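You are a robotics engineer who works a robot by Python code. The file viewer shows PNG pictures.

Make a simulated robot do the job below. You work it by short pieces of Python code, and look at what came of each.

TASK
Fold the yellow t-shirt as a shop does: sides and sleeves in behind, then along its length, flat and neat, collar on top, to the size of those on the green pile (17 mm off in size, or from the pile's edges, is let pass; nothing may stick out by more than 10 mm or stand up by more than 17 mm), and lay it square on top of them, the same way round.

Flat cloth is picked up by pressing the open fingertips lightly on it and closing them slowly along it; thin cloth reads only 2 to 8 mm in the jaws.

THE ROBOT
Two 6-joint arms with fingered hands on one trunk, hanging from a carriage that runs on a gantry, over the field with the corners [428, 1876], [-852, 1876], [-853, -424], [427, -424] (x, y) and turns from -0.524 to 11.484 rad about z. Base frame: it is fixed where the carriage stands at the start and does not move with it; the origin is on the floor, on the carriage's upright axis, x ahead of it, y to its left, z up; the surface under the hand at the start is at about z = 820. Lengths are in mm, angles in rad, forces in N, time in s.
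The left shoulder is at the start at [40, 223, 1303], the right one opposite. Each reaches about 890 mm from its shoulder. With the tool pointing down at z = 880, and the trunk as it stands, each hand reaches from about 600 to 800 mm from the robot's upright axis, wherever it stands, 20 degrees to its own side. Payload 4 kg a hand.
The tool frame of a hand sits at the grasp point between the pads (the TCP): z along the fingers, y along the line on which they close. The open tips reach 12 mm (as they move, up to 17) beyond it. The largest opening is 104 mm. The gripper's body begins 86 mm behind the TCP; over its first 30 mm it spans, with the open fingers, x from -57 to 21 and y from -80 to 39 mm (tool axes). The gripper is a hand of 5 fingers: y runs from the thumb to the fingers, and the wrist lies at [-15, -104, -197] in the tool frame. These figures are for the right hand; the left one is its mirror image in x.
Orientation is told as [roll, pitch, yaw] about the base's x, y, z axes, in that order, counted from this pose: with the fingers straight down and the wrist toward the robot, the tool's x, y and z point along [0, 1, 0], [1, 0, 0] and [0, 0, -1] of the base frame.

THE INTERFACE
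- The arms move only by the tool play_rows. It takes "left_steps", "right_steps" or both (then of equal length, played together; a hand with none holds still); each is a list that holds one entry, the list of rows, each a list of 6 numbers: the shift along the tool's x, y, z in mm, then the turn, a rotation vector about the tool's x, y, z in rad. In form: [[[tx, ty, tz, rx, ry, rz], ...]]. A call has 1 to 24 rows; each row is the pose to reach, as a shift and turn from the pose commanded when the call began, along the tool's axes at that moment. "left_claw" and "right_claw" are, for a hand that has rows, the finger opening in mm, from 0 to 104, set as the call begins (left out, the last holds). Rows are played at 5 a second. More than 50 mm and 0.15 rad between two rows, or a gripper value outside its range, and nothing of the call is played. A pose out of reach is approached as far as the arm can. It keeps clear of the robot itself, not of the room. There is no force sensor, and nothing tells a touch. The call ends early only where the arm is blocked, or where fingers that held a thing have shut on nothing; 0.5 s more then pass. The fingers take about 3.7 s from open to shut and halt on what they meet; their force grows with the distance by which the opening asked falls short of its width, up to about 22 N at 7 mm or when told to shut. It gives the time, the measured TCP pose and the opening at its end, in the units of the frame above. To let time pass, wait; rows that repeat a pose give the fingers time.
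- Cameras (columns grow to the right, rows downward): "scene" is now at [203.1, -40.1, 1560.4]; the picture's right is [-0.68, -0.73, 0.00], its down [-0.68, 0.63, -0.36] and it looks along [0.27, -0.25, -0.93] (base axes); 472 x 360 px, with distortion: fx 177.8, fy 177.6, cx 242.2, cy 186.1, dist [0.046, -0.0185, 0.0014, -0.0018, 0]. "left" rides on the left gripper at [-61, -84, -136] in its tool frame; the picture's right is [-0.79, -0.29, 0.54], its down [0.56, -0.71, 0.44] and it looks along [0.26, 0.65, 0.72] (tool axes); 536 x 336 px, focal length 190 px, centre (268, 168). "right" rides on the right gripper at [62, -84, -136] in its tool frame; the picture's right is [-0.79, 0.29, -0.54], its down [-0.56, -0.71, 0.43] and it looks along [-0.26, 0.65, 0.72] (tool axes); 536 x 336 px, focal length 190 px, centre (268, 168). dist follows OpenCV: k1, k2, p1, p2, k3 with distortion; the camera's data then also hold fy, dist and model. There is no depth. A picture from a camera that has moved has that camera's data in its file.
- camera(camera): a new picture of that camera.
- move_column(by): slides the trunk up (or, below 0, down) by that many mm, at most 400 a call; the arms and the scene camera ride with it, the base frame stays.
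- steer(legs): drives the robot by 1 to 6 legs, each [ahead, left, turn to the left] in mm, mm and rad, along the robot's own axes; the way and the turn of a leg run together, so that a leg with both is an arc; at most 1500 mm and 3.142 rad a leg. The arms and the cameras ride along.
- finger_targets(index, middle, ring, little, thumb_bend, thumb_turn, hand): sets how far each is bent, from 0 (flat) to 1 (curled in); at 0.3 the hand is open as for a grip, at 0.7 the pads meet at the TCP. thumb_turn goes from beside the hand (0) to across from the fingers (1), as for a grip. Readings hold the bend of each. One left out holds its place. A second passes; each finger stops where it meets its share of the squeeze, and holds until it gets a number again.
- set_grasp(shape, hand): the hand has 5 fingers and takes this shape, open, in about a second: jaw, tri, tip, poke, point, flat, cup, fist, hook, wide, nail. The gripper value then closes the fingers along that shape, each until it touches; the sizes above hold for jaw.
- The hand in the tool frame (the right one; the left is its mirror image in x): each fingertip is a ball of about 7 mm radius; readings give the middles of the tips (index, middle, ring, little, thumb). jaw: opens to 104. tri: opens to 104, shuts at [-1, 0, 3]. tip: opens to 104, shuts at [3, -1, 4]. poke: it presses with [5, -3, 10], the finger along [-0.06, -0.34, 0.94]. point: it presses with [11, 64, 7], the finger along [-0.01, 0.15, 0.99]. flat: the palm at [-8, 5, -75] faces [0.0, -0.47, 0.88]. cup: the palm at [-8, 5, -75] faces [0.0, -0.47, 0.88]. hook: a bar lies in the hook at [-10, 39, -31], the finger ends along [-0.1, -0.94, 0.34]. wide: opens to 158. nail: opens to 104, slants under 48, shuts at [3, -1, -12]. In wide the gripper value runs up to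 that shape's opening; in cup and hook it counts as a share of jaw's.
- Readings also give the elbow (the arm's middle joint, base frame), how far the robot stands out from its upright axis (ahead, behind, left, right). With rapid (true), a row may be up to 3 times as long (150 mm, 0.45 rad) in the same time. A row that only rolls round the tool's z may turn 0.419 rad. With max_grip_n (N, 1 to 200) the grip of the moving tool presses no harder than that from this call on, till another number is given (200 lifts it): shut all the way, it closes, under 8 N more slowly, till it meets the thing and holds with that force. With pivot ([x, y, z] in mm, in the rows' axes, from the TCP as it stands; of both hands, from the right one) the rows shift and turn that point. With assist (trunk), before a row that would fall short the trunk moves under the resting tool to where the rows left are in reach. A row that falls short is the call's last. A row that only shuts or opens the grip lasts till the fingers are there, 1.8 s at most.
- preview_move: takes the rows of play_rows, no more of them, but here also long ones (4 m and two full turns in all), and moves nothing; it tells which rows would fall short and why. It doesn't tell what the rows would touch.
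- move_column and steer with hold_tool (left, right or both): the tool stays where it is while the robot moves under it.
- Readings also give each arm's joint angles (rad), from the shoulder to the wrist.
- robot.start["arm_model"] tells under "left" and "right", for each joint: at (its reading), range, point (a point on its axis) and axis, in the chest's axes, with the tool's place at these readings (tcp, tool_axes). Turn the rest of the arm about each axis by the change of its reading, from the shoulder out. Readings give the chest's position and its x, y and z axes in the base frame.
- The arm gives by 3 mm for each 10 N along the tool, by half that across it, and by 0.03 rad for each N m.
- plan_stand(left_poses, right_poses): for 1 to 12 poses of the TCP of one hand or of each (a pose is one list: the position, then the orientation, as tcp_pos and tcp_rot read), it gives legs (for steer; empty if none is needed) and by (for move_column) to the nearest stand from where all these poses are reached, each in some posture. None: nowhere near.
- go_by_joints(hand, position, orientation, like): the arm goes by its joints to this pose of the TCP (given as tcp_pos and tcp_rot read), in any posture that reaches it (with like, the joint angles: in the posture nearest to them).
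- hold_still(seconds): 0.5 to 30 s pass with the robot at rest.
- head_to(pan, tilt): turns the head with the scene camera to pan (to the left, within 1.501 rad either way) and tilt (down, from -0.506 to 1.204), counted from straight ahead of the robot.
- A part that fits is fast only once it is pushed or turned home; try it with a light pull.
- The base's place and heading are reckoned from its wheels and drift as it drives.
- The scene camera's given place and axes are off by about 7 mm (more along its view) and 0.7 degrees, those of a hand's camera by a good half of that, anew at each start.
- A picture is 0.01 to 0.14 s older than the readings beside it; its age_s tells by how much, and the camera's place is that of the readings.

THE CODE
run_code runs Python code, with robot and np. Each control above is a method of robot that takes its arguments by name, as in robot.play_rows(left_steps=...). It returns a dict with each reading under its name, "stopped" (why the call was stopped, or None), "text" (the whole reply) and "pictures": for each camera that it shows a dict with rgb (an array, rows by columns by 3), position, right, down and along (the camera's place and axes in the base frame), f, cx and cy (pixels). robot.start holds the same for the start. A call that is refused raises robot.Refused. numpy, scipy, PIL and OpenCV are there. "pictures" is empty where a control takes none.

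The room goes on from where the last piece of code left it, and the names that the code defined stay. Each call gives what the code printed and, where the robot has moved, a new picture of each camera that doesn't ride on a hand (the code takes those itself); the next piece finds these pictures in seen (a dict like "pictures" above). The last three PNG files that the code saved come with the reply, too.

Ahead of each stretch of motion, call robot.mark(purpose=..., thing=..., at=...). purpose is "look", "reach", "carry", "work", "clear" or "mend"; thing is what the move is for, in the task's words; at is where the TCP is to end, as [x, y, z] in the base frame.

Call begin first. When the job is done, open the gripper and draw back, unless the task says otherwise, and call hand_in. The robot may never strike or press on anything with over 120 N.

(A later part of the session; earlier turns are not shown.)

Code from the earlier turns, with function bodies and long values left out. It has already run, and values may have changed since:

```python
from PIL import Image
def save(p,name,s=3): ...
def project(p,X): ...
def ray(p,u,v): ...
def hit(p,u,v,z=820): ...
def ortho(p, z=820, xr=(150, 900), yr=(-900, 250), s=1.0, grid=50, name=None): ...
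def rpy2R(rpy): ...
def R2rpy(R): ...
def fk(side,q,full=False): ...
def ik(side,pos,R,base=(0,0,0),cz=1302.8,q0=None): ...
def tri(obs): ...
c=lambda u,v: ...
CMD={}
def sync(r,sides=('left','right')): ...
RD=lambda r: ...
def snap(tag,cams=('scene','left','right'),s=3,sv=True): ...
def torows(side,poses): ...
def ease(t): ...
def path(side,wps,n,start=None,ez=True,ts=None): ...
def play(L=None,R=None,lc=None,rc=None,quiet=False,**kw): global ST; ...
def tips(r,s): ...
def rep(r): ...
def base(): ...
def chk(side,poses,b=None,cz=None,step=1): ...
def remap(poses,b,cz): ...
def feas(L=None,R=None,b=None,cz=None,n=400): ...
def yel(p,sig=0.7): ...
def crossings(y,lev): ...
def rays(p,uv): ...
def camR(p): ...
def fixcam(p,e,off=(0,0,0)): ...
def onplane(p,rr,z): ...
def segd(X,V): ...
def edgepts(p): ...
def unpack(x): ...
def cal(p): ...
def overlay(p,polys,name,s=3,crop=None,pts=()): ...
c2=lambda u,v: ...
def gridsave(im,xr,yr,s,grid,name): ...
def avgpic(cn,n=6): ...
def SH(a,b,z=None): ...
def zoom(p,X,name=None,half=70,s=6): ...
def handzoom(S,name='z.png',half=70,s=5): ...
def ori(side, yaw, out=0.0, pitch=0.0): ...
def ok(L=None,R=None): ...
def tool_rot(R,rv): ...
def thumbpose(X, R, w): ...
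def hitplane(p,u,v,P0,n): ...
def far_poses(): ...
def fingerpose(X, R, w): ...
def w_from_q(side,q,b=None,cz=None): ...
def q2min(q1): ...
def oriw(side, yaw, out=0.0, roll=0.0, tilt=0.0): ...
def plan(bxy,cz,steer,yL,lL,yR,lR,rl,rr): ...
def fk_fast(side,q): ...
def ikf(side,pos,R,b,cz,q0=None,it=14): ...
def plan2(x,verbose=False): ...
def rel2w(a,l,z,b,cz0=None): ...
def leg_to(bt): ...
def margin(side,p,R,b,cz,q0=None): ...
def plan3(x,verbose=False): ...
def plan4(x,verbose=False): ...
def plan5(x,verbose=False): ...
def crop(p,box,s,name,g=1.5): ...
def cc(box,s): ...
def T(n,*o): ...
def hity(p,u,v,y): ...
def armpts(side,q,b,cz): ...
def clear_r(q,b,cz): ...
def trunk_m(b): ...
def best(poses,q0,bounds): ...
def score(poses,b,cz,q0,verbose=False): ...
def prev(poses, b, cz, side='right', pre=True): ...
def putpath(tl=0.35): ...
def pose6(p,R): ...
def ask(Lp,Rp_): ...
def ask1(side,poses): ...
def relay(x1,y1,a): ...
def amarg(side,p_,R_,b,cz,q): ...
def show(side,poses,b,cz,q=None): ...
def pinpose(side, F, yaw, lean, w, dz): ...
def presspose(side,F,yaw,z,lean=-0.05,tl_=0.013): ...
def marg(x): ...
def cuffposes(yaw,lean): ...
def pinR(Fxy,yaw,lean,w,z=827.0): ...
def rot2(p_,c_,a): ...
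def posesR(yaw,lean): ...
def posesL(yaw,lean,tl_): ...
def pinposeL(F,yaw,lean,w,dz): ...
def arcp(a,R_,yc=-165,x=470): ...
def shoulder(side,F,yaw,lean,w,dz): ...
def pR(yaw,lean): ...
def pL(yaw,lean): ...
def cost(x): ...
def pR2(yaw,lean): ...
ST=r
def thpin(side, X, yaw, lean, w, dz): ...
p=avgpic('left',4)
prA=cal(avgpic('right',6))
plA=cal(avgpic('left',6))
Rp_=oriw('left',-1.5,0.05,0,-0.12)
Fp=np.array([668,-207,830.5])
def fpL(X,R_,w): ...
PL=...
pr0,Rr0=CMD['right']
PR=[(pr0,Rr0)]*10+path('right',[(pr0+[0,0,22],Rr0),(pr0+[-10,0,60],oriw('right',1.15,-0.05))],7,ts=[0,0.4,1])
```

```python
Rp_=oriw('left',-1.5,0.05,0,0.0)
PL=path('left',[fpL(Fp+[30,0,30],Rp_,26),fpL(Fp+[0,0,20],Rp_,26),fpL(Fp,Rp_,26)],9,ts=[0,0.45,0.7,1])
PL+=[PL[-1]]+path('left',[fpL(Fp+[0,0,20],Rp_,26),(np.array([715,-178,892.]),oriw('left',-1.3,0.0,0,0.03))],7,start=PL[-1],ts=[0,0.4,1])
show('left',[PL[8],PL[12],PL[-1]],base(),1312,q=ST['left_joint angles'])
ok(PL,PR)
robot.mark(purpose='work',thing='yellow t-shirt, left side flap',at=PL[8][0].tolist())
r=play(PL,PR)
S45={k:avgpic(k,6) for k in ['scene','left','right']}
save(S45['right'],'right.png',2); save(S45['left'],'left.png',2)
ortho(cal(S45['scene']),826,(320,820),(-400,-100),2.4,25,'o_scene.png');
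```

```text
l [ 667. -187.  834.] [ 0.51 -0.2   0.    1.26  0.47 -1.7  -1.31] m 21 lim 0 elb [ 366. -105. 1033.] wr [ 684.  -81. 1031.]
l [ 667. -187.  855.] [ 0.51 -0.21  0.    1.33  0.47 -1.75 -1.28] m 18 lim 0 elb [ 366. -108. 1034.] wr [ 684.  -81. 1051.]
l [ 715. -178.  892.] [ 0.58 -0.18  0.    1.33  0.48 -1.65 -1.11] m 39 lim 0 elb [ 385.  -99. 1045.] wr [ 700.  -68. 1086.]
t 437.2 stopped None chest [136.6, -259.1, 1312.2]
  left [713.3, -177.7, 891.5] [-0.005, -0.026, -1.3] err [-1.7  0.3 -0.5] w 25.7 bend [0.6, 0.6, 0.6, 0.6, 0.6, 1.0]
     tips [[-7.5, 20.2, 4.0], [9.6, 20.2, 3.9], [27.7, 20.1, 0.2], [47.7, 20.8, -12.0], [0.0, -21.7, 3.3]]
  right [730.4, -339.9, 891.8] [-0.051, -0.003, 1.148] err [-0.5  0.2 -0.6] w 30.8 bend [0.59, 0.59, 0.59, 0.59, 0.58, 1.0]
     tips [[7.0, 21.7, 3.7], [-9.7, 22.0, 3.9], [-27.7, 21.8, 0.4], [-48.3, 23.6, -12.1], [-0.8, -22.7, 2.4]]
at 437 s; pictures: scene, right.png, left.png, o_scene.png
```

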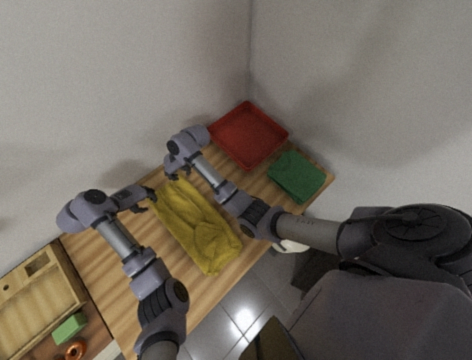

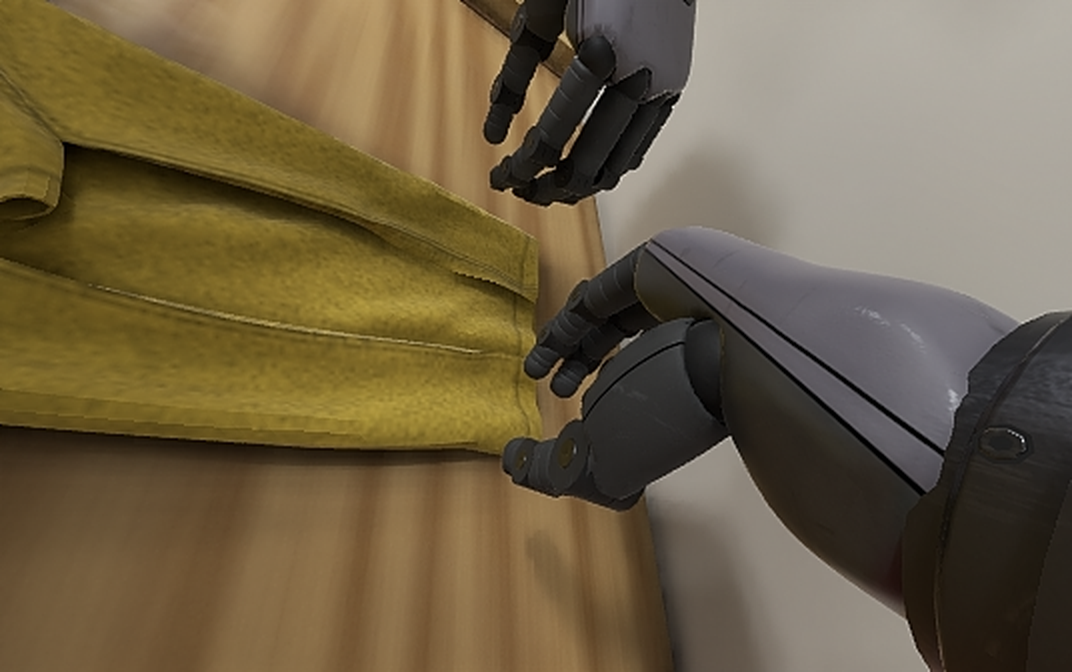

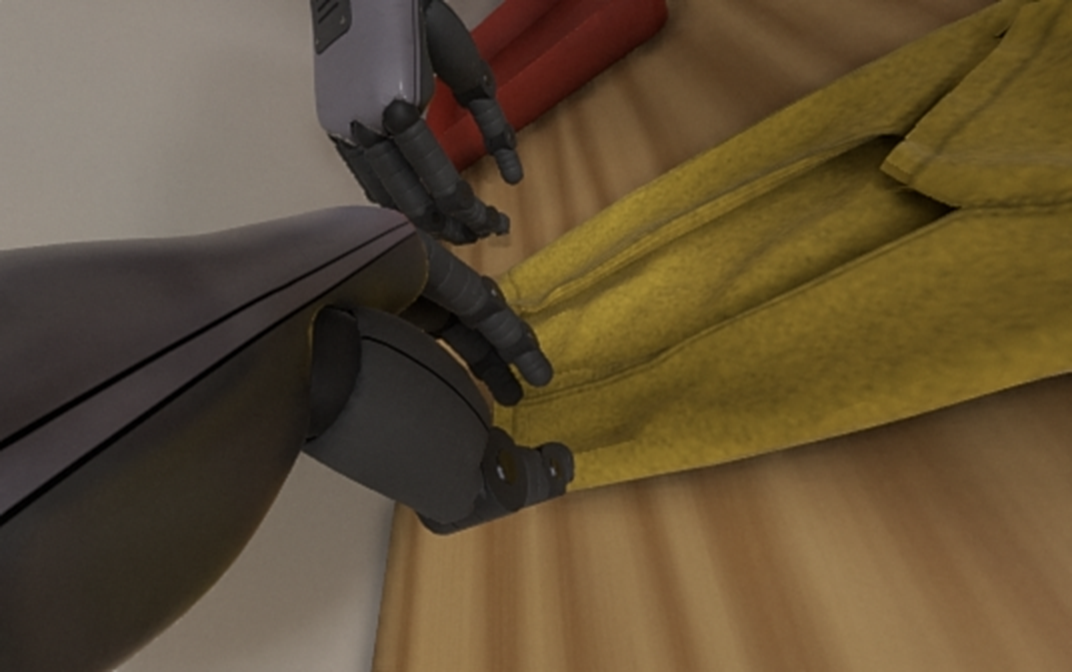

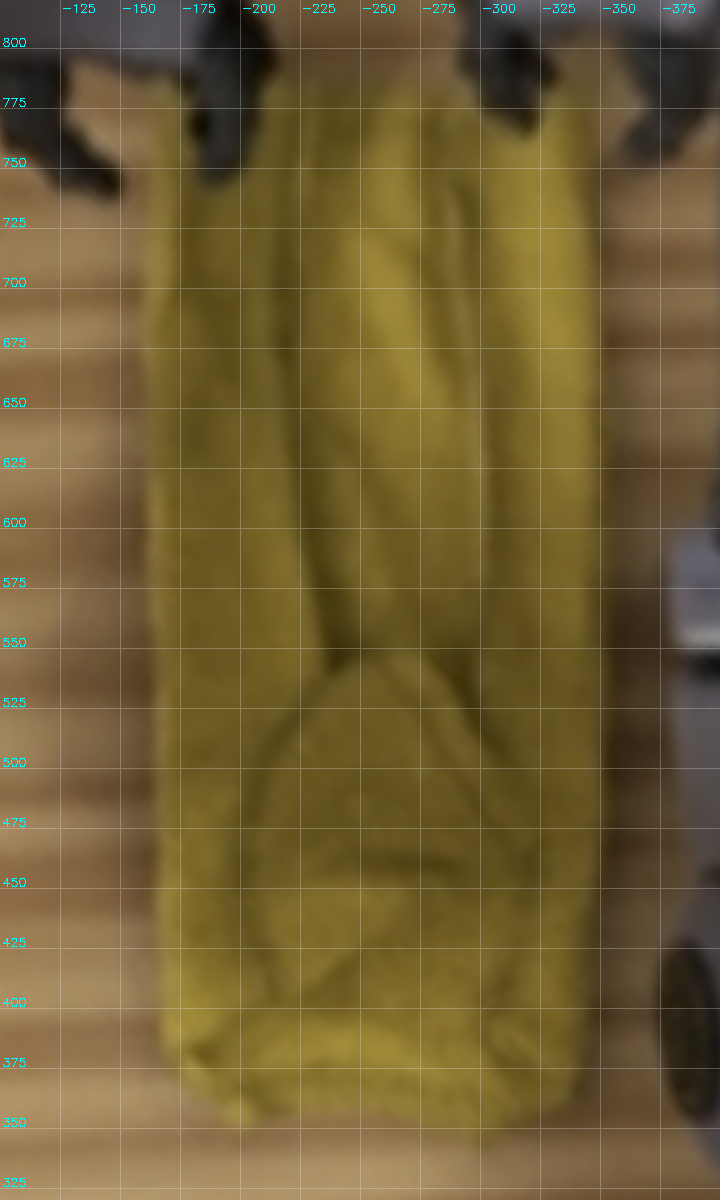

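```python
def pair(ahead,z,yw,ln,tl_,half=73,b=(0,0,0)):
    return (np.array([b[0]+ahead,b[1]+half,z]),oriw('left',-yw,ln,0,tl_)),(np.array([b[0]+ahead,b[1]-half,z]),oriw('right',yw,ln,0,tl_))
def rng(z,yw,ln,tl_,cz=1312,half=73,mm=8):
    okk=[];q=np.array([0.6,-0.25,0,1.3,0.1,-1.3,-0.4])
    for a in range(500,860,10):
        l,r_=pair(a,z,yw,ln,tl_,half,b=(400,-255,0))
        m,q2,P_,ms=amarg('right',r_[0],r_[1],(400,-255,0),cz,q)
        if m>-100: q=q2
        if m>mm: okk.append((a,round(P_[4][1]+255)))
    return (okk[0],okk[-1][0]) if okk else None
for z in (835,900,960,1010):
    for yw,ln,tl_ in ((0.65,0.05,0),(0.65,0.2,0),(0.65,0.2,-0.25),(0.65,0.3,-0.25),(0.65,0.35,-0.5),(0.5,0.35,-0.5),(0.5,0.45,-0.5)):
        print(z,(yw,ln,tl_),rng(z,yw,ln,tl_))
```

```text
835 (0.65, 0.05, 0) ((630, -156), 730)
835 (0.65, 0.2, 0) ((590, -179), 680)
835 (0.65, 0.2, -0.25) ((580, -149), 640)
835 (0.65, 0.3, -0.25) ((560, -164), 670)
835 (0.65, 0.35, -0.5) ((530, -141), 620)
835 (0.5, 0.35, -0.5) ((540, -147), 630)
835 (0.5, 0.45, -0.5) ((520, -165), 590)
900 (0.65, 0.05, 0) ((640, -156), 720)
900 (0.65, 0.2, 0) ((600, -179), 740)
900 (0.65, 0.2, -0.25) ((590, -149), 660)
900 (0.65, 0.3, -0.25) ((560, -164), 650)
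900 (0.65, 0.35, -0.5) ((540, -141), 610)
900 (0.5, 0.35, -0.5) ((540, -147), 620)
900 (0.5, 0.45, -0.5) ((520, -165), 610)
960 (0.65, 0.05, 0) ((640, -156), 740)
960 (0.65, 0.2, 0) ((600, -179), 760)
960 (0.65, 0.2, -0.25) ((590, -149), 720)
960 (0.65, 0.3, -0.25) ((560, -164), 710)
960 (0.65, 0.35, -0.5) ((550, -141), 660)
960 (0.5, 0.35, -0.5) ((550, -147), 630)
960 (0.5, 0.45, -0.5) ((540, -165), 670)
1010 (0.65, 0.05, 0) ((640, -156), 750)
1010 (0.65, 0.2, 0) ((590, -179), 730)
1010 (0.65, 0.2, -0.25) ((590, -149), 730)
1010 (0.65, 0.3, -0.25) ((560, -164), 680)
1010 (0.65, 0.35, -0.5) ((590, -141), 630)
1010 (0.5, 0.35, -0.5) ((580, -147), 680)
1010 (0.5, 0.45, -0.5) ((580, -165), 680)
at 437 s; pictures: none, as the robot has not moved
```

```python
p=avgpic('scene',4)
save(p,'sc.png',2)
ortho(cal(p),822,(280,880),(-860,-60),1.3,50,'or.png')
```

```text
at 437 s; pictures: sc.png, or.png
```

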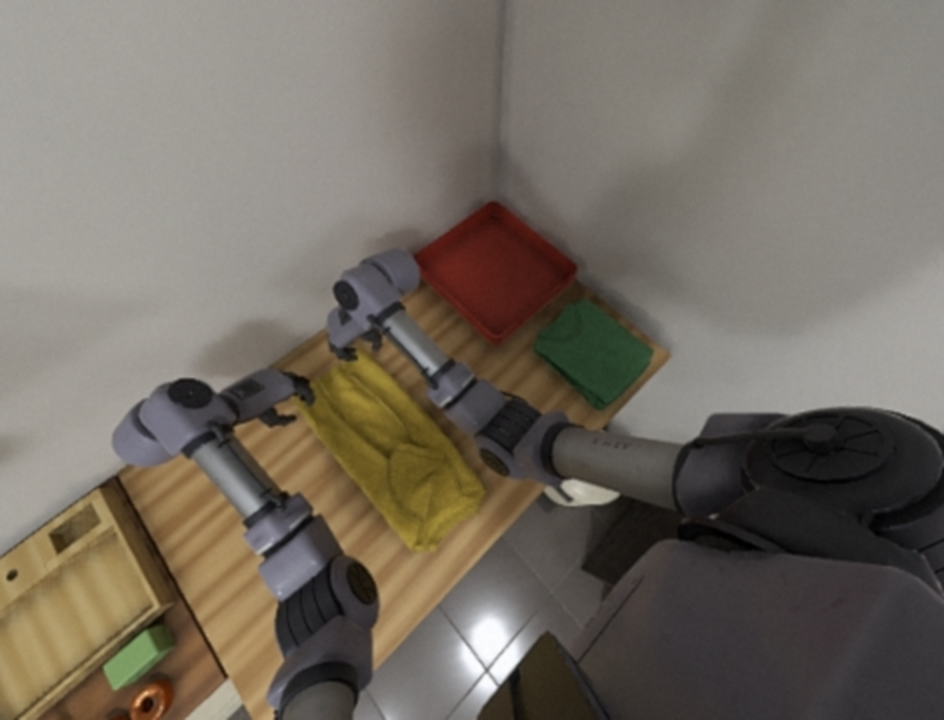

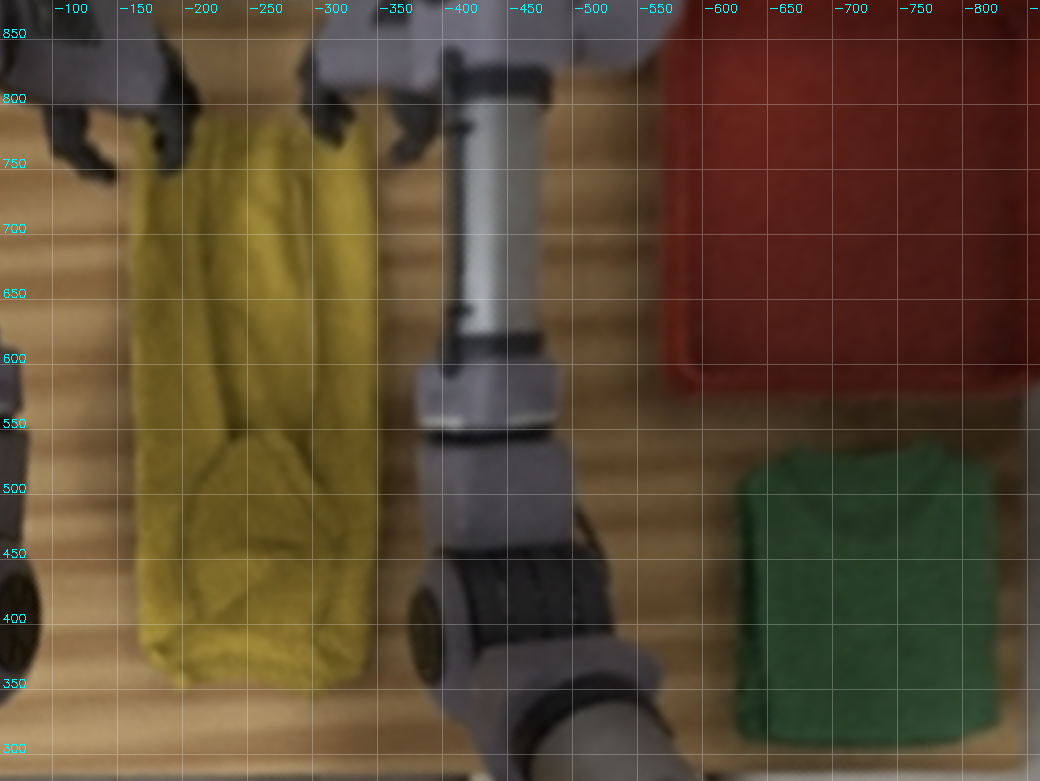

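```python
print(base(),ST['chest position'])
b0=(-262,-255,0)
def okp(L,R,b):
    t=feas(L,R,b=b,n=200)
    return 'OK' if 'every row is in reach' in t else t
for (a,z,yw,ln,tl,h) in [(645,835,0.65,0.05,0.06,70),(630,835,0.65,0.08,0.06,70),(630,880,0.65,0.08,0.06,75),(600,1005,0.55,0.3,-0.35,73),(590,1005,0.55,0.35,-0.45,73),(650,925,0.6,0.33,-0.38,73),(555,925,0.6,0.33,-0.38,73),(630,842,0.65,0.35,-0.45,73)]:
    l,r_=pair(a,z,yw,ln,tl,h,b0)
    print((a,z,yw,ln,tl,h),okp([l],[r_],b0))
    show('left',[l],b0,1312,ST['left_joint angles'])
```

```text
(134.6, -259.4, 0.0) [136.6, -259.1, 1312.2]
(645, 835, 0.65, 0.05, 0.06, 70) OK
l [ 383 -185  835] [ 0.59 -0.23  0.    1.07  0.23 -1.09 -0.61] m 21 lim 0 elb [ -11. -111. 1050.] wr [ 306.  -95. 1025.]
(630, 835, 0.65, 0.08, 0.06, 70) OK
l [ 368 -185  835] [ 0.54 -0.23  0.    1.14  0.25 -1.14 -0.6 ] m 15 lim 0 elb [ -23. -111. 1041.] wr [ 294.  -90. 1024.]
(630, 880, 0.65, 0.08, 0.06, 75) OK
l [ 368 -180  880] [ 0.55 -0.24  0.    1.28  0.23 -1.27 -0.56] m 13 lim 0 elb [ -21. -113. 1043.] wr [ 294.  -85. 1069.]
(600, 1005, 0.55, 0.3, -0.35, 73) OK
l [ 338 -182 1005] [ 0.84 -0.27  0.    1.21  0.17 -1.86 -0.16] m 33 lim 0 elb [  46. -123. 1113.] wr [ 346. -102. 1214.]
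(590, 1005, 0.55, 0.35, -0.45, 73) OK
l [ 328 -182 1005] [ 0.88 -0.26  0.    1.14  0.18 -1.92 -0.1 ] m 24 lim 3 elb [  53. -121. 1123.] wr [ 357. -104. 1213.]
(650, 925, 0.6, 0.33, -0.38, 73) OK
l [ 388 -182  925] [ 1.12 -0.2   0.    0.41  0.28 -1.39 -0.29] m -6 lim 1 elb [  95. -100. 1194.] wr [ 408. -101. 1133.]
(555, 925, 0.6, 0.33, -0.38, 73) OK
l [ 293 -182  925] [ 0.65 -0.28  0.    1.29  0.15 -1.81 -0.24] m 13 lim 0 elb [   3. -126. 1067.] wr [ 313. -101. 1133.]
(630, 842, 0.65, 0.35, -0.45, 73) left hand would fall short: row 1 (row 1: the arm is stretched; short by 12.0 mm and 0.14 rad; the last pose is in reach with the trunk moved by -100.0 mm; with assist the robot looks for a place from | right hand would fall short: row 1 (row 1: the arm is stretched; short by 10.0 mm and 0.122 rad; the last pose is in reach with the trunk moved by -100.0 mm; with assist the robot looks for a place fr
l [ 368 -182  842] [ 0.86 -0.2   0.    0.7   0.2  -1.48 -0.29] m 14 lim 1 elb [  53. -101. 1115.] wr [ 366.  -94. 1064.]
at 437 s; pictures: scene
```

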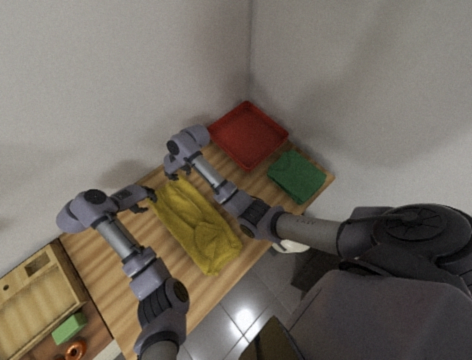

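```python
robot.mark(purpose='reach',thing='shoulders of the yellow t-shirt',at=[372,-180,880])
r=robot.steer(legs=[leg_to((-262,-255,0))]); ST=r; sync(r); rep(r); print(base())
L=path('left',[((372,-178,882),oriw('left',-0.6,0.08,0,0.04))],10)
R=path('right',[((368,-333,882),oriw('right',0.6,0.08,0,0.04))],10)
ok(L,R); play(L,R,lc=38,rc=38)
S46={c:avgpic(c,4) for c in ('scene','left','right')}
ims=[ortho(cal(S46[c]),823,(310,520),(-400,-110),2.2,25,f'o_{c}.png') for c in ('left','right')]
Image.fromarray(np.vstack([S46['left']['rgb'],S46['right']['rgb']])).resize((1072,1344),Image.BICUBIC).save('h.png')
```

```text
t 440.0 stopped None chest [-256.5, -254.9, 1312.2]
  left [320.2, -173.7, 891.4] [-0.005, -0.028, -1.302] err [0. 0. 0.] w 25.7 bend [0.6, 0.6, 0.6, 0.6, 0.6, 1.0]
     tips [[-7.5, 20.2, 4.0], [9.6, 20.2, 3.9], [27.7, 20.1, 0.2], [47.7, 20.8, -12.0], [0.0, -21.7, 3.3]]
  right [338.0, -336.3, 892.4] [-0.052, -0.004, 1.148] err [0. 0. 0.] w 30.8 bend [0.59, 0.59, 0.59, 0.59, 0.58, 1.0]
     tips [[7.0, 21.7, 3.7], [-9.7, 22.0, 3.9], [-27.7, 21.8, 0.4], [-48.3, 23.6, -12.1], [-0.8, -22.7, 2.4]]
(-257.6, -252.9, -0.003)
t 443.0 stopped None chest [-256.9, -254.9, 1312.2]
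  left [372.2, -178.4, 882.4] [-0.079, -0.037, -0.6] err [ 0.2 -0.4  0.4] w 37.1 bend [0.56, 0.56, 0.55, 0.56, 0.57, 1.0]
     tips [[-7.8, 25.3, 3.6], [10.4, 26.1, 4.0], [27.4, 25.4, 0.4], [49.0, 26.8, -11.5], [-0.1, -26.5, 2.7]]
  right [368.0, -333.1, 881.9] [0.077, -0.037, 0.606] err [ 0.  -0.1 -0.1] w 37.1 bend [0.56, 0.56, 0.56, 0.55, 0.57, 1.0]
     tips [[7.7, 26.4, 3.9], [-10.1, 26.4, 4.2], [-27.8, 25.7, 1.9], [-49.2, 27.6, -11.7], [0.6, -27.2, 2.7]]
at 443 s; pictures: scene, o_left.png, o_right.png, h.png
```

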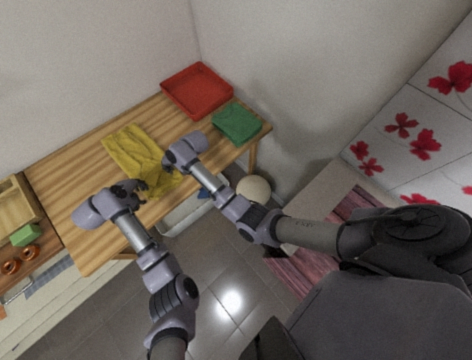

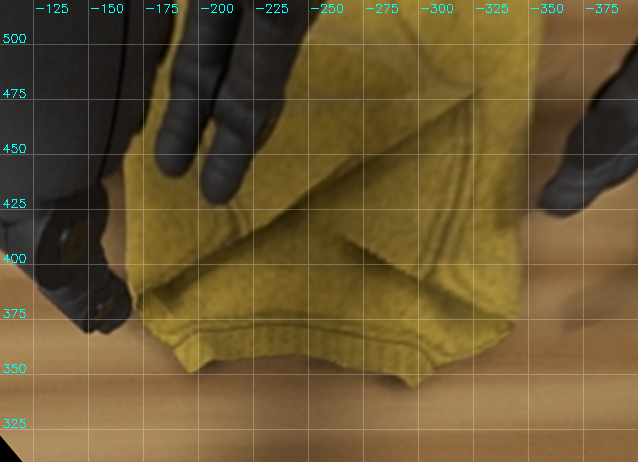

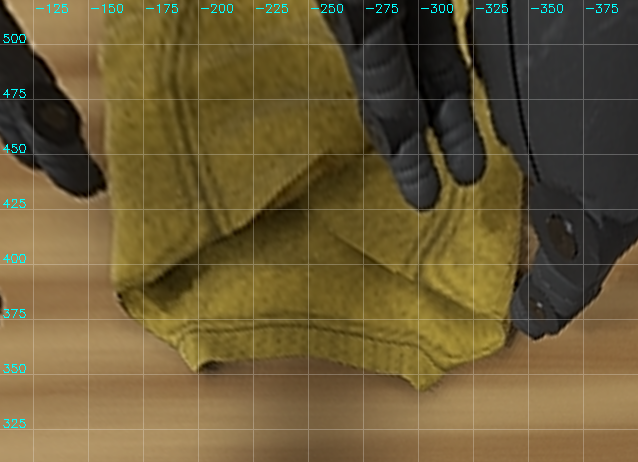

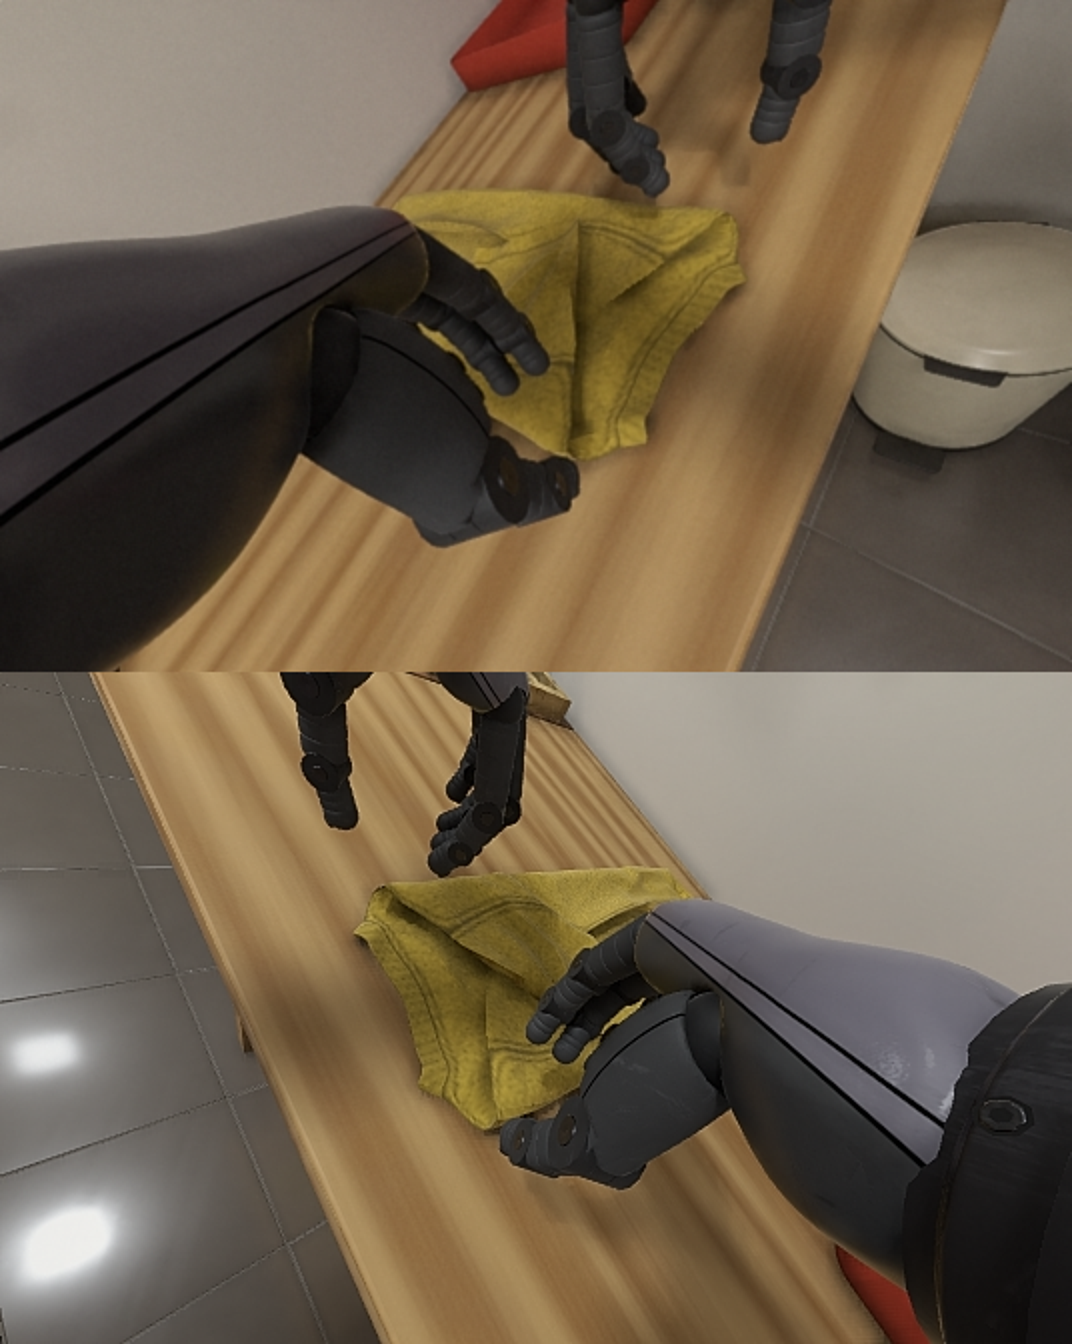

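```python
FL=np.array([402,-189,828.0]); FR=np.array([392,-321,828.0])
pl=pinpose('left',FL,-0.68,0.05,37,2.5); pr=pinpose('right',FR,0.68,0.05,37,2.5)
robot.mark(purpose='reach',thing='shoulders of the yellow t-shirt',at=list(map(float,pl[0])))
L=path('left',[(pl[0]+[0,0,18],pl[1]),pl],9); R=path('right',[(pr[0]+[0,0,18],pr[1]),pr],9)
CL=[pinpose('left',FL,-0.68,0.05,max(37-5.3*k,2),2.5) for k in range(1,10)]
CR=[pinpose('right',FR,0.68,0.05,max(37-5.3*k,2),2.5) for k in range(1,10)]
ok(L+CL,R+CR)
play(L,R)
print(np.round(tips(ST,'left'),1)); print(np.round(tips(ST,'right'),1))
S47={c:avgpic(c,3) for c in ('left','right')}
Image.fromarray(np.vstack([S47['left']['rgb'],S47['right']['rgb']])).resize((1072,1344),Image.BICUBIC).save('h.png')
```

```text
t 445.1 stopped None chest [-256.6, -254.8, 1312.5]
  left [384.6, -173.3, 833.1] [-0.049, -0.066, -0.676] err [ 2.1 -0.3  2.7] w 37.4 bend [0.56, 0.56, 0.55, 0.56, 0.56, 1.0]
     tips [[-7.8, 25.3, 3.6], [9.4, 25.3, 2.6], [27.4, 25.4, 0.4], [49.0, 26.8, -11.5], [-0.4, -26.3, 2.4]]
  right [373.2, -336.7, 833.4] [0.051, -0.068, 0.679] err [0.7 0.3 3. ] w 37.8 bend [0.56, 0.56, 0.56, 0.55, 0.56, 1.0]
     tips [[7.7, 26.4, 3.9], [-9.9, 25.6, 2.8], [-27.8, 25.7, 1.9], [-49.2, 27.6, -11.7], [0.6, -27.2, 2.7]]
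[[ 399.5 -195.4  831.6]
 [ 410.2 -182.   831.7]
 [ 421.6 -167.9  833. ]
 [ 436.  -151.   843.9]
 [ 363.9 -157.4  829. ]]
[[ 388.9 -313.9  831.7]
 [ 399.4 -328.1  831.8]
 [ 410.7 -342.   831.8]
 [ 425.4 -358.5  844.4]
 [ 351.8 -353.1  828.9]]
at 445 s; pictures: scene, h.png
```

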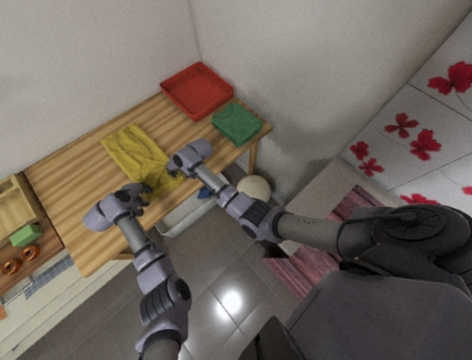

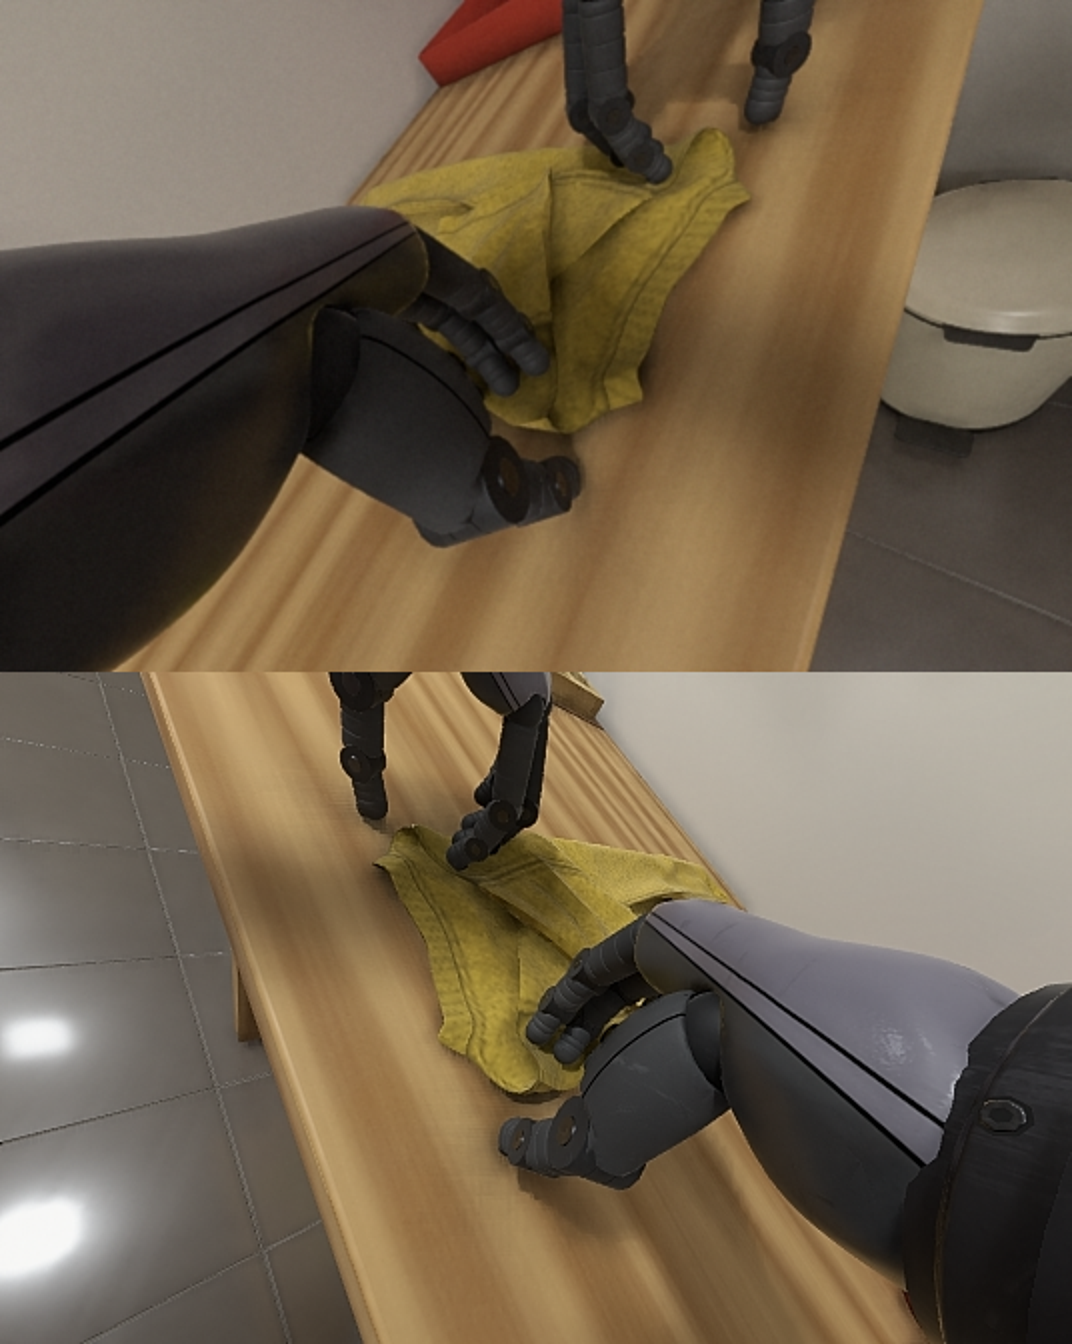

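```python
robot.mark(purpose='work',thing='yellow t-shirt: pinch both shoulders',at=list(map(float,CL[-1][0])))
play(CL,CR,lc=0,rc=0)
print(np.round(tips(ST,'left'),1)); print(np.round(tips(ST,'right'),1))
S48={c:avgpic(c,3) for c in ('left','right')}
Image.fromarray(np.vstack([S48['left']['rgb'],S48['right']['rgb']])).resize((1072,1344),Image.BICUBIC).save('h.png')
```

```text
t 447.4 stopped None chest [-256.4, -254.9, 1312.2]
  left [397.9, -183.8, 835.0] [-0.049, -0.202, -0.682] err [ 2.1 -0.1  4.6] w 0.0 bend [0.68, 0.7, 0.72, 0.72, 0.7, 1.0]
     tips [[-5.8, 4.7, 4.5], [9.7, 4.5, 4.5], [26.3, 0.4, 0.4], [43.4, 0.5, -12.2], [0.4, -8.0, 4.9]]
  right [387.6, -325.9, 835.3] [0.049, -0.206, 0.679] err [1.8 0.4 4.9] w 0.0 bend [0.69, 0.7, 0.72, 0.72, 0.7, 1.0]
     tips [[5.9, 2.8, 4.5], [-10.2, 5.4, 5.2], [-25.7, -0.1, 0.3], [-42.9, 1.0, -13.6], [0.4, -11.4, 4.4]]
[[ 398.3 -191.9  831.8]
 [ 408.1 -179.9  831. ]
 [ 415.  -163.9  833.4]
 [ 424.4 -148.7  845. ]
 [ 392.7 -179.4  828.6]]
[[ 386.6 -318.9  831.8]
 [ 398.9 -329.6  830.8]
 [ 403.9 -345.7  833.8]
 [ 413.9 -360.6  846.7]
 [ 379.2 -331.9  828.7]]
at 447 s; pictures: scene, h.png
```

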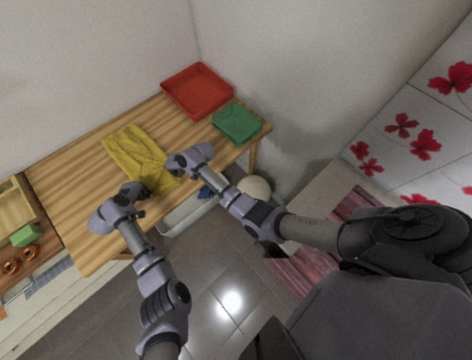

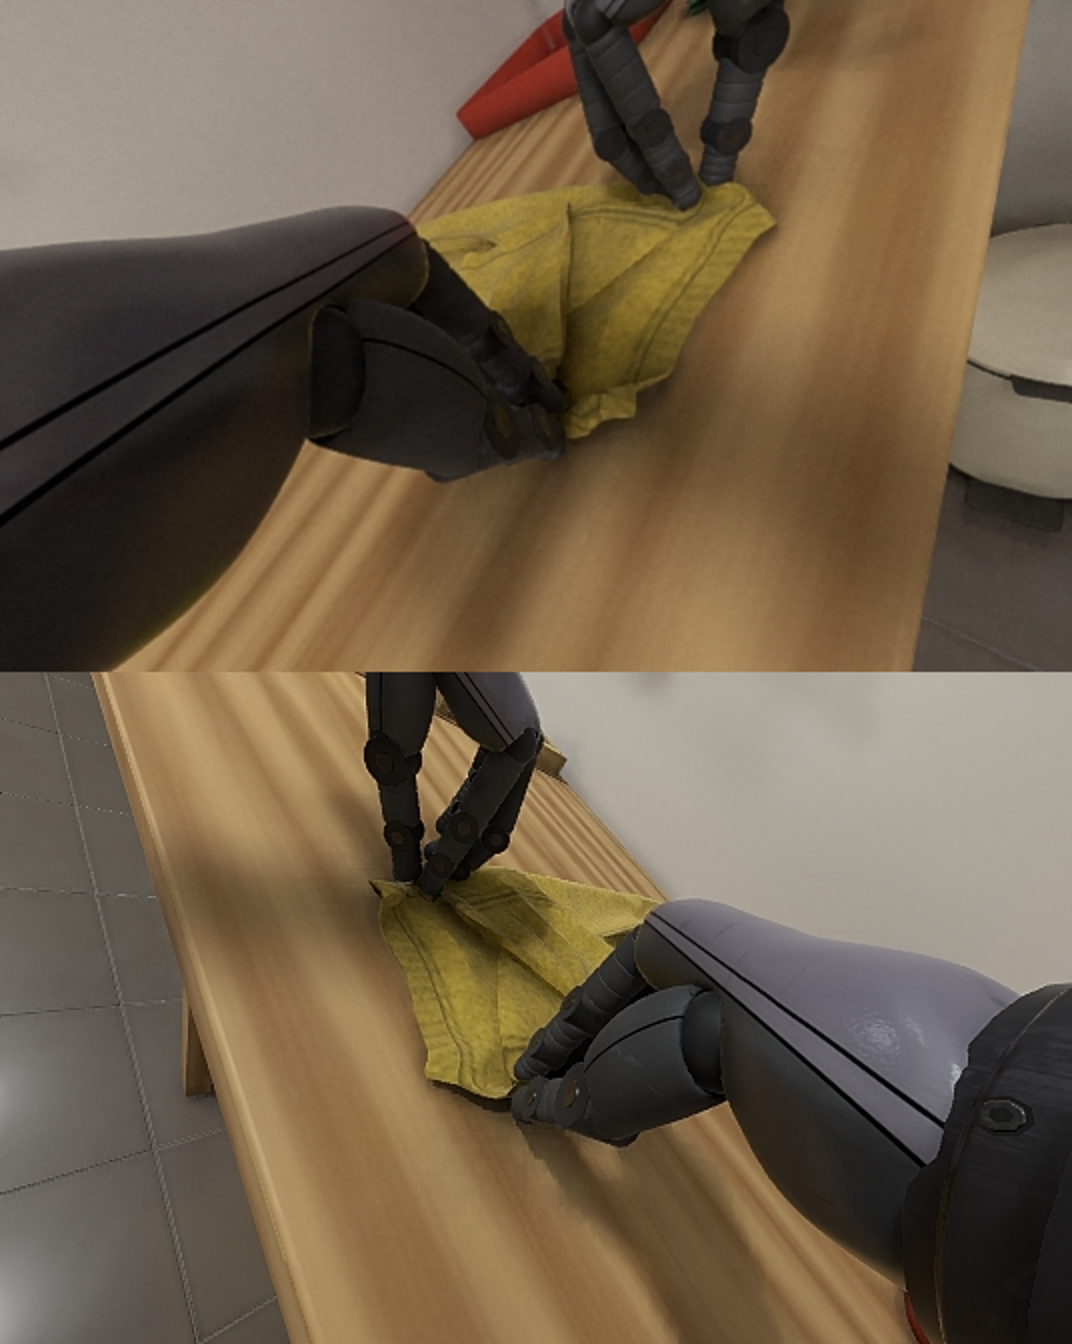

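```python
bx=base()[0]
robot.mark(purpose='work',thing='yellow t-shirt: fold along its length',at=[bx+598,-182,1003])
L=path('left',[((392,-182.5,865),oriw('left',-0.66,0.1,0,0.1)),((380,-182,905),oriw('left',-0.62,0.18,0,-0.08))],9)
R=path('right',[((383,-327,867),oriw('right',0.66,0.1,0,0.1)),((375,-328,909),oriw('right',0.62,0.18,0,-0.08))],9)
ok(L,R); play(L,R)
S49={c:avgpic(c,3) for c in ('left','right','scene')}
Image.fromarray(np.vstack([S49['left']['rgb'],S49['right']['rgb']])).resize((1072,1344),Image.BICUBIC).save('h.png')
crop(S49['scene'],(80,100,240,230),6,'sc.png')
```

```text
t 449.7 stopped None chest [-257.0, -254.9, 1312.2]
  left [380.4, -182.5, 905.1] [-0.18, 0.079, -0.618] err [ 0.4 -0.5  0.1] w 0.0 bend [0.68, 0.71, 0.72, 0.72, 0.7, 1.0]
     tips [[-6.2, 3.8, 4.9], [9.8, 2.8, 5.5], [26.3, 0.4, 0.4], [43.4, 0.5, -12.2], [0.4, -8.0, 4.9]]
  right [374.6, -327.5, 909.0] [0.18, 0.08, 0.623] err [-0.4  0.5  0. ] w 0.0 bend [0.7, 0.7, 0.72, 0.72, 0.7, 1.0]
     tips [[6.8, 4.1, 3.6], [-10.2, 5.5, 5.0], [-25.7, -0.1, 0.3], [-42.9, 1.0, -13.6], [-1.3, -10.9, 4.5]]
at 450 s; pictures: scene, h.png, sc.png
```

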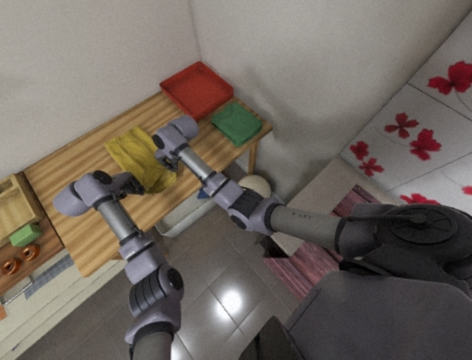

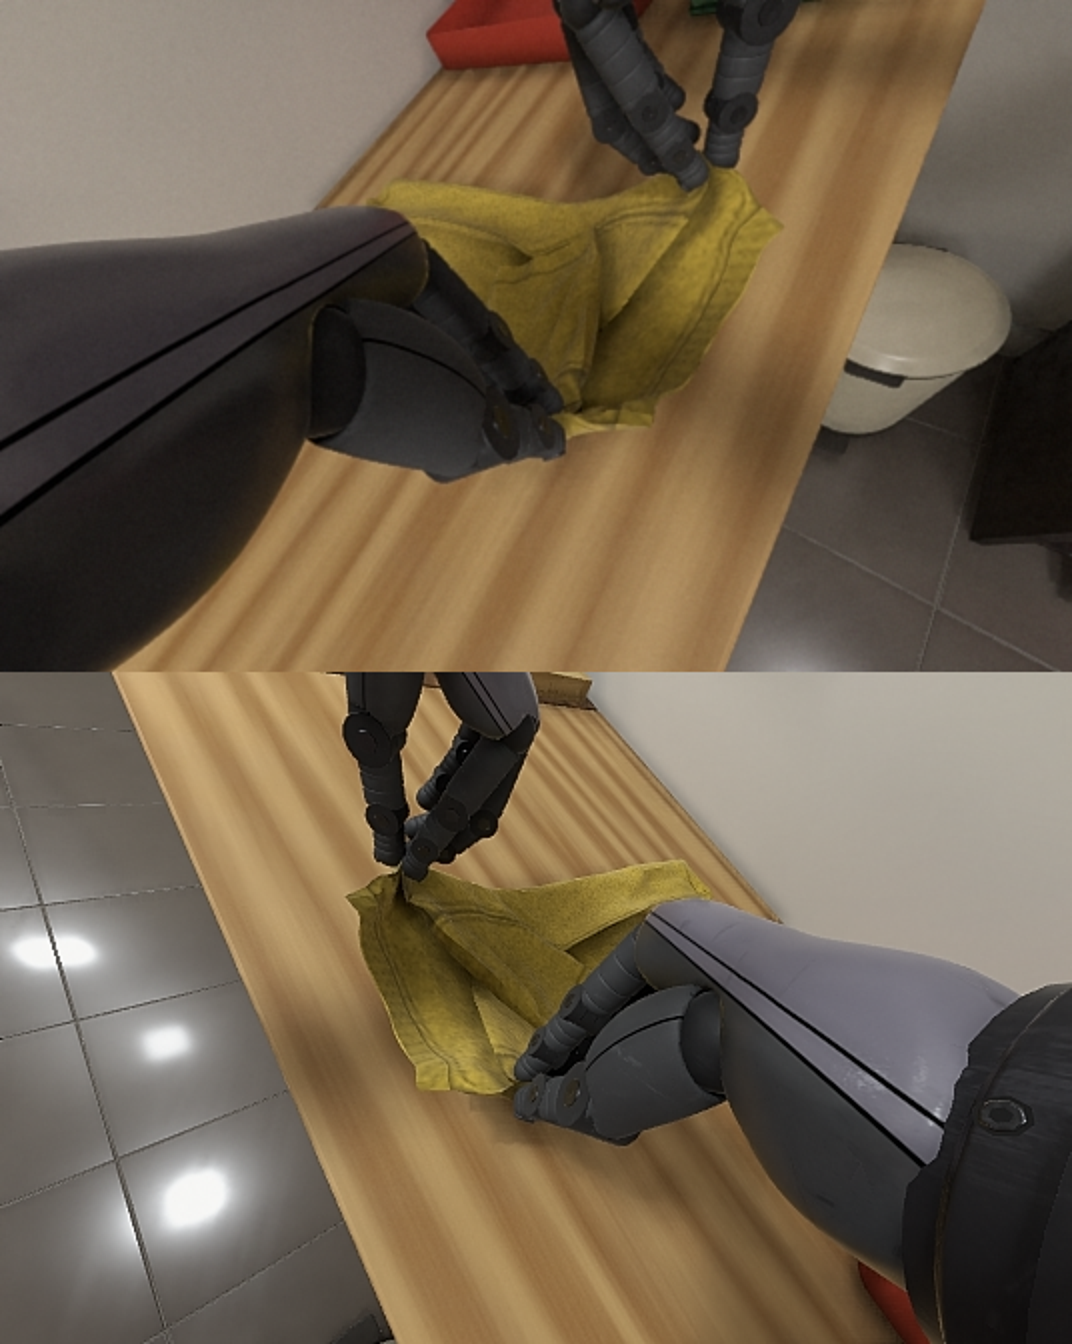

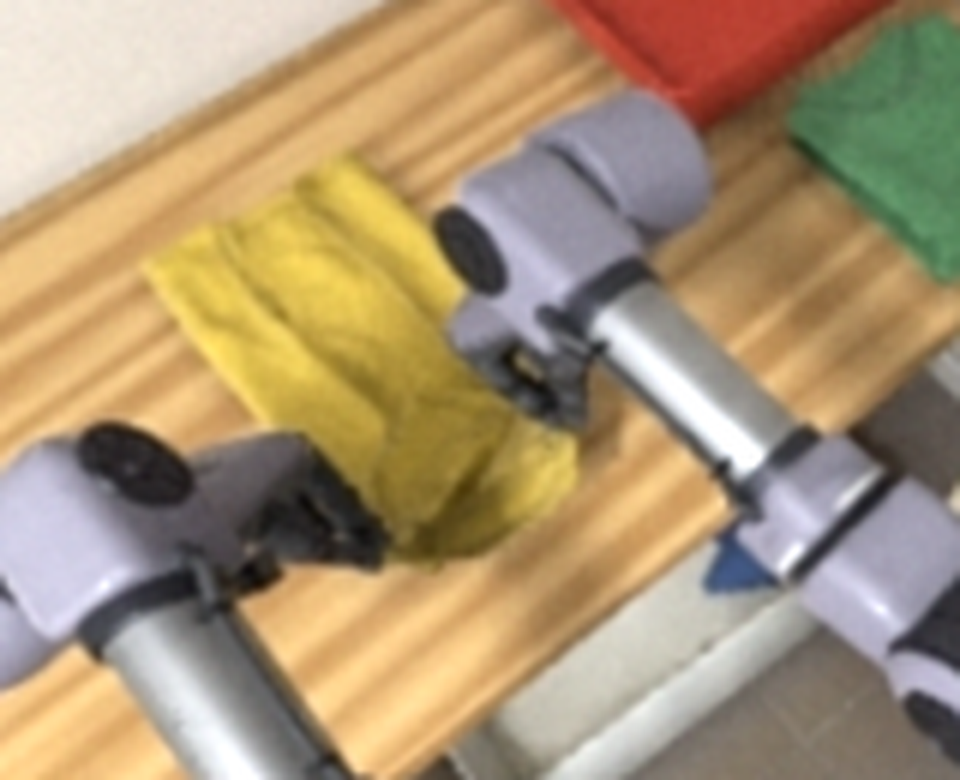

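```python
crop(S49['left'],(250,50,420,240),5,'a.png',20)
crop(S49['right'],(150,70,320,240),5,'b.png',20)
```

```text
at 450 s; pictures: a.png, b.png
```

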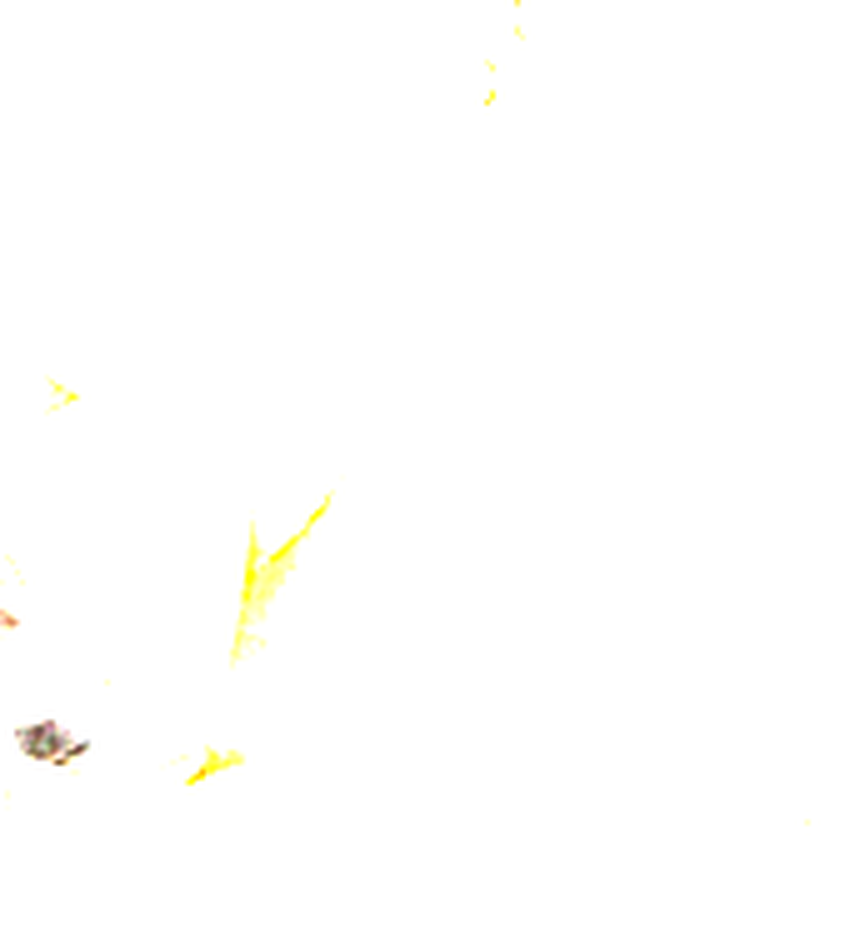

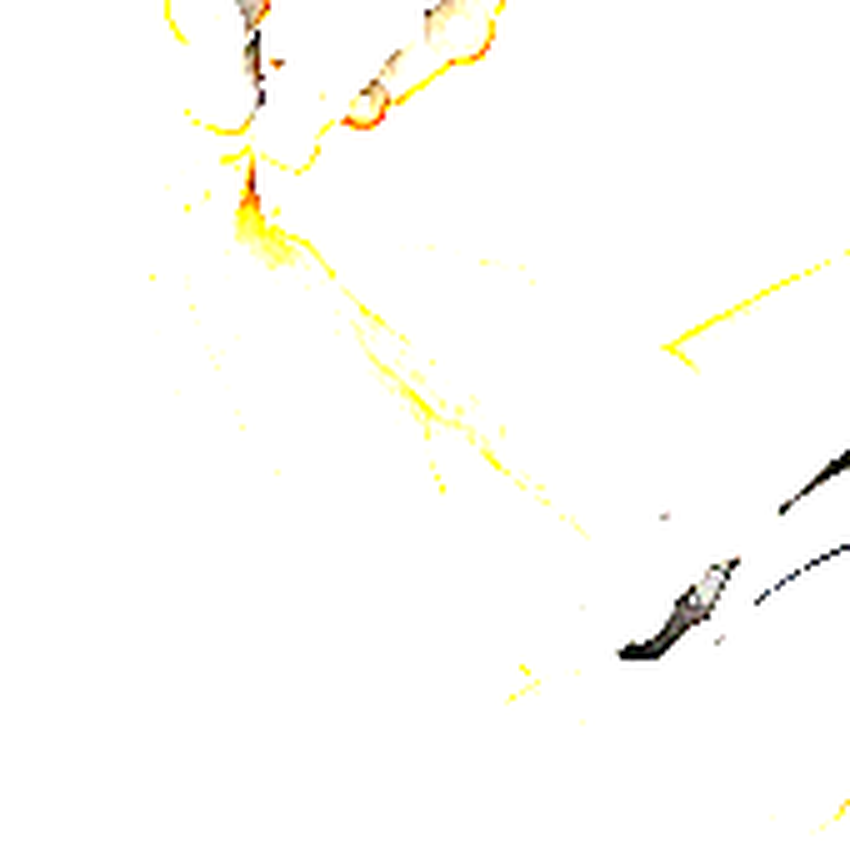

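```python
crop(S49['left'],(250,50,420,240),5,'a.png',1.5)
crop(S49['right'],(150,70,320,240),5,'b.png',1.5)
l,r_=cal(S49['left']),cal(S49['right'])
T('collarR',(l,391,113),(r_,208,209))
T('collarL',(l,326,212),(r_,173,112))
```

```text
collarR [ 330.  -305.1  892.7] [[0.8, 0.3], [0.8, -0.3]]
collarL [ 340.5 -200.3  897.4] [[-0.5, -0.3], [-0.4, 0.1]]
at 450 s; pictures: a.png, b.png
```

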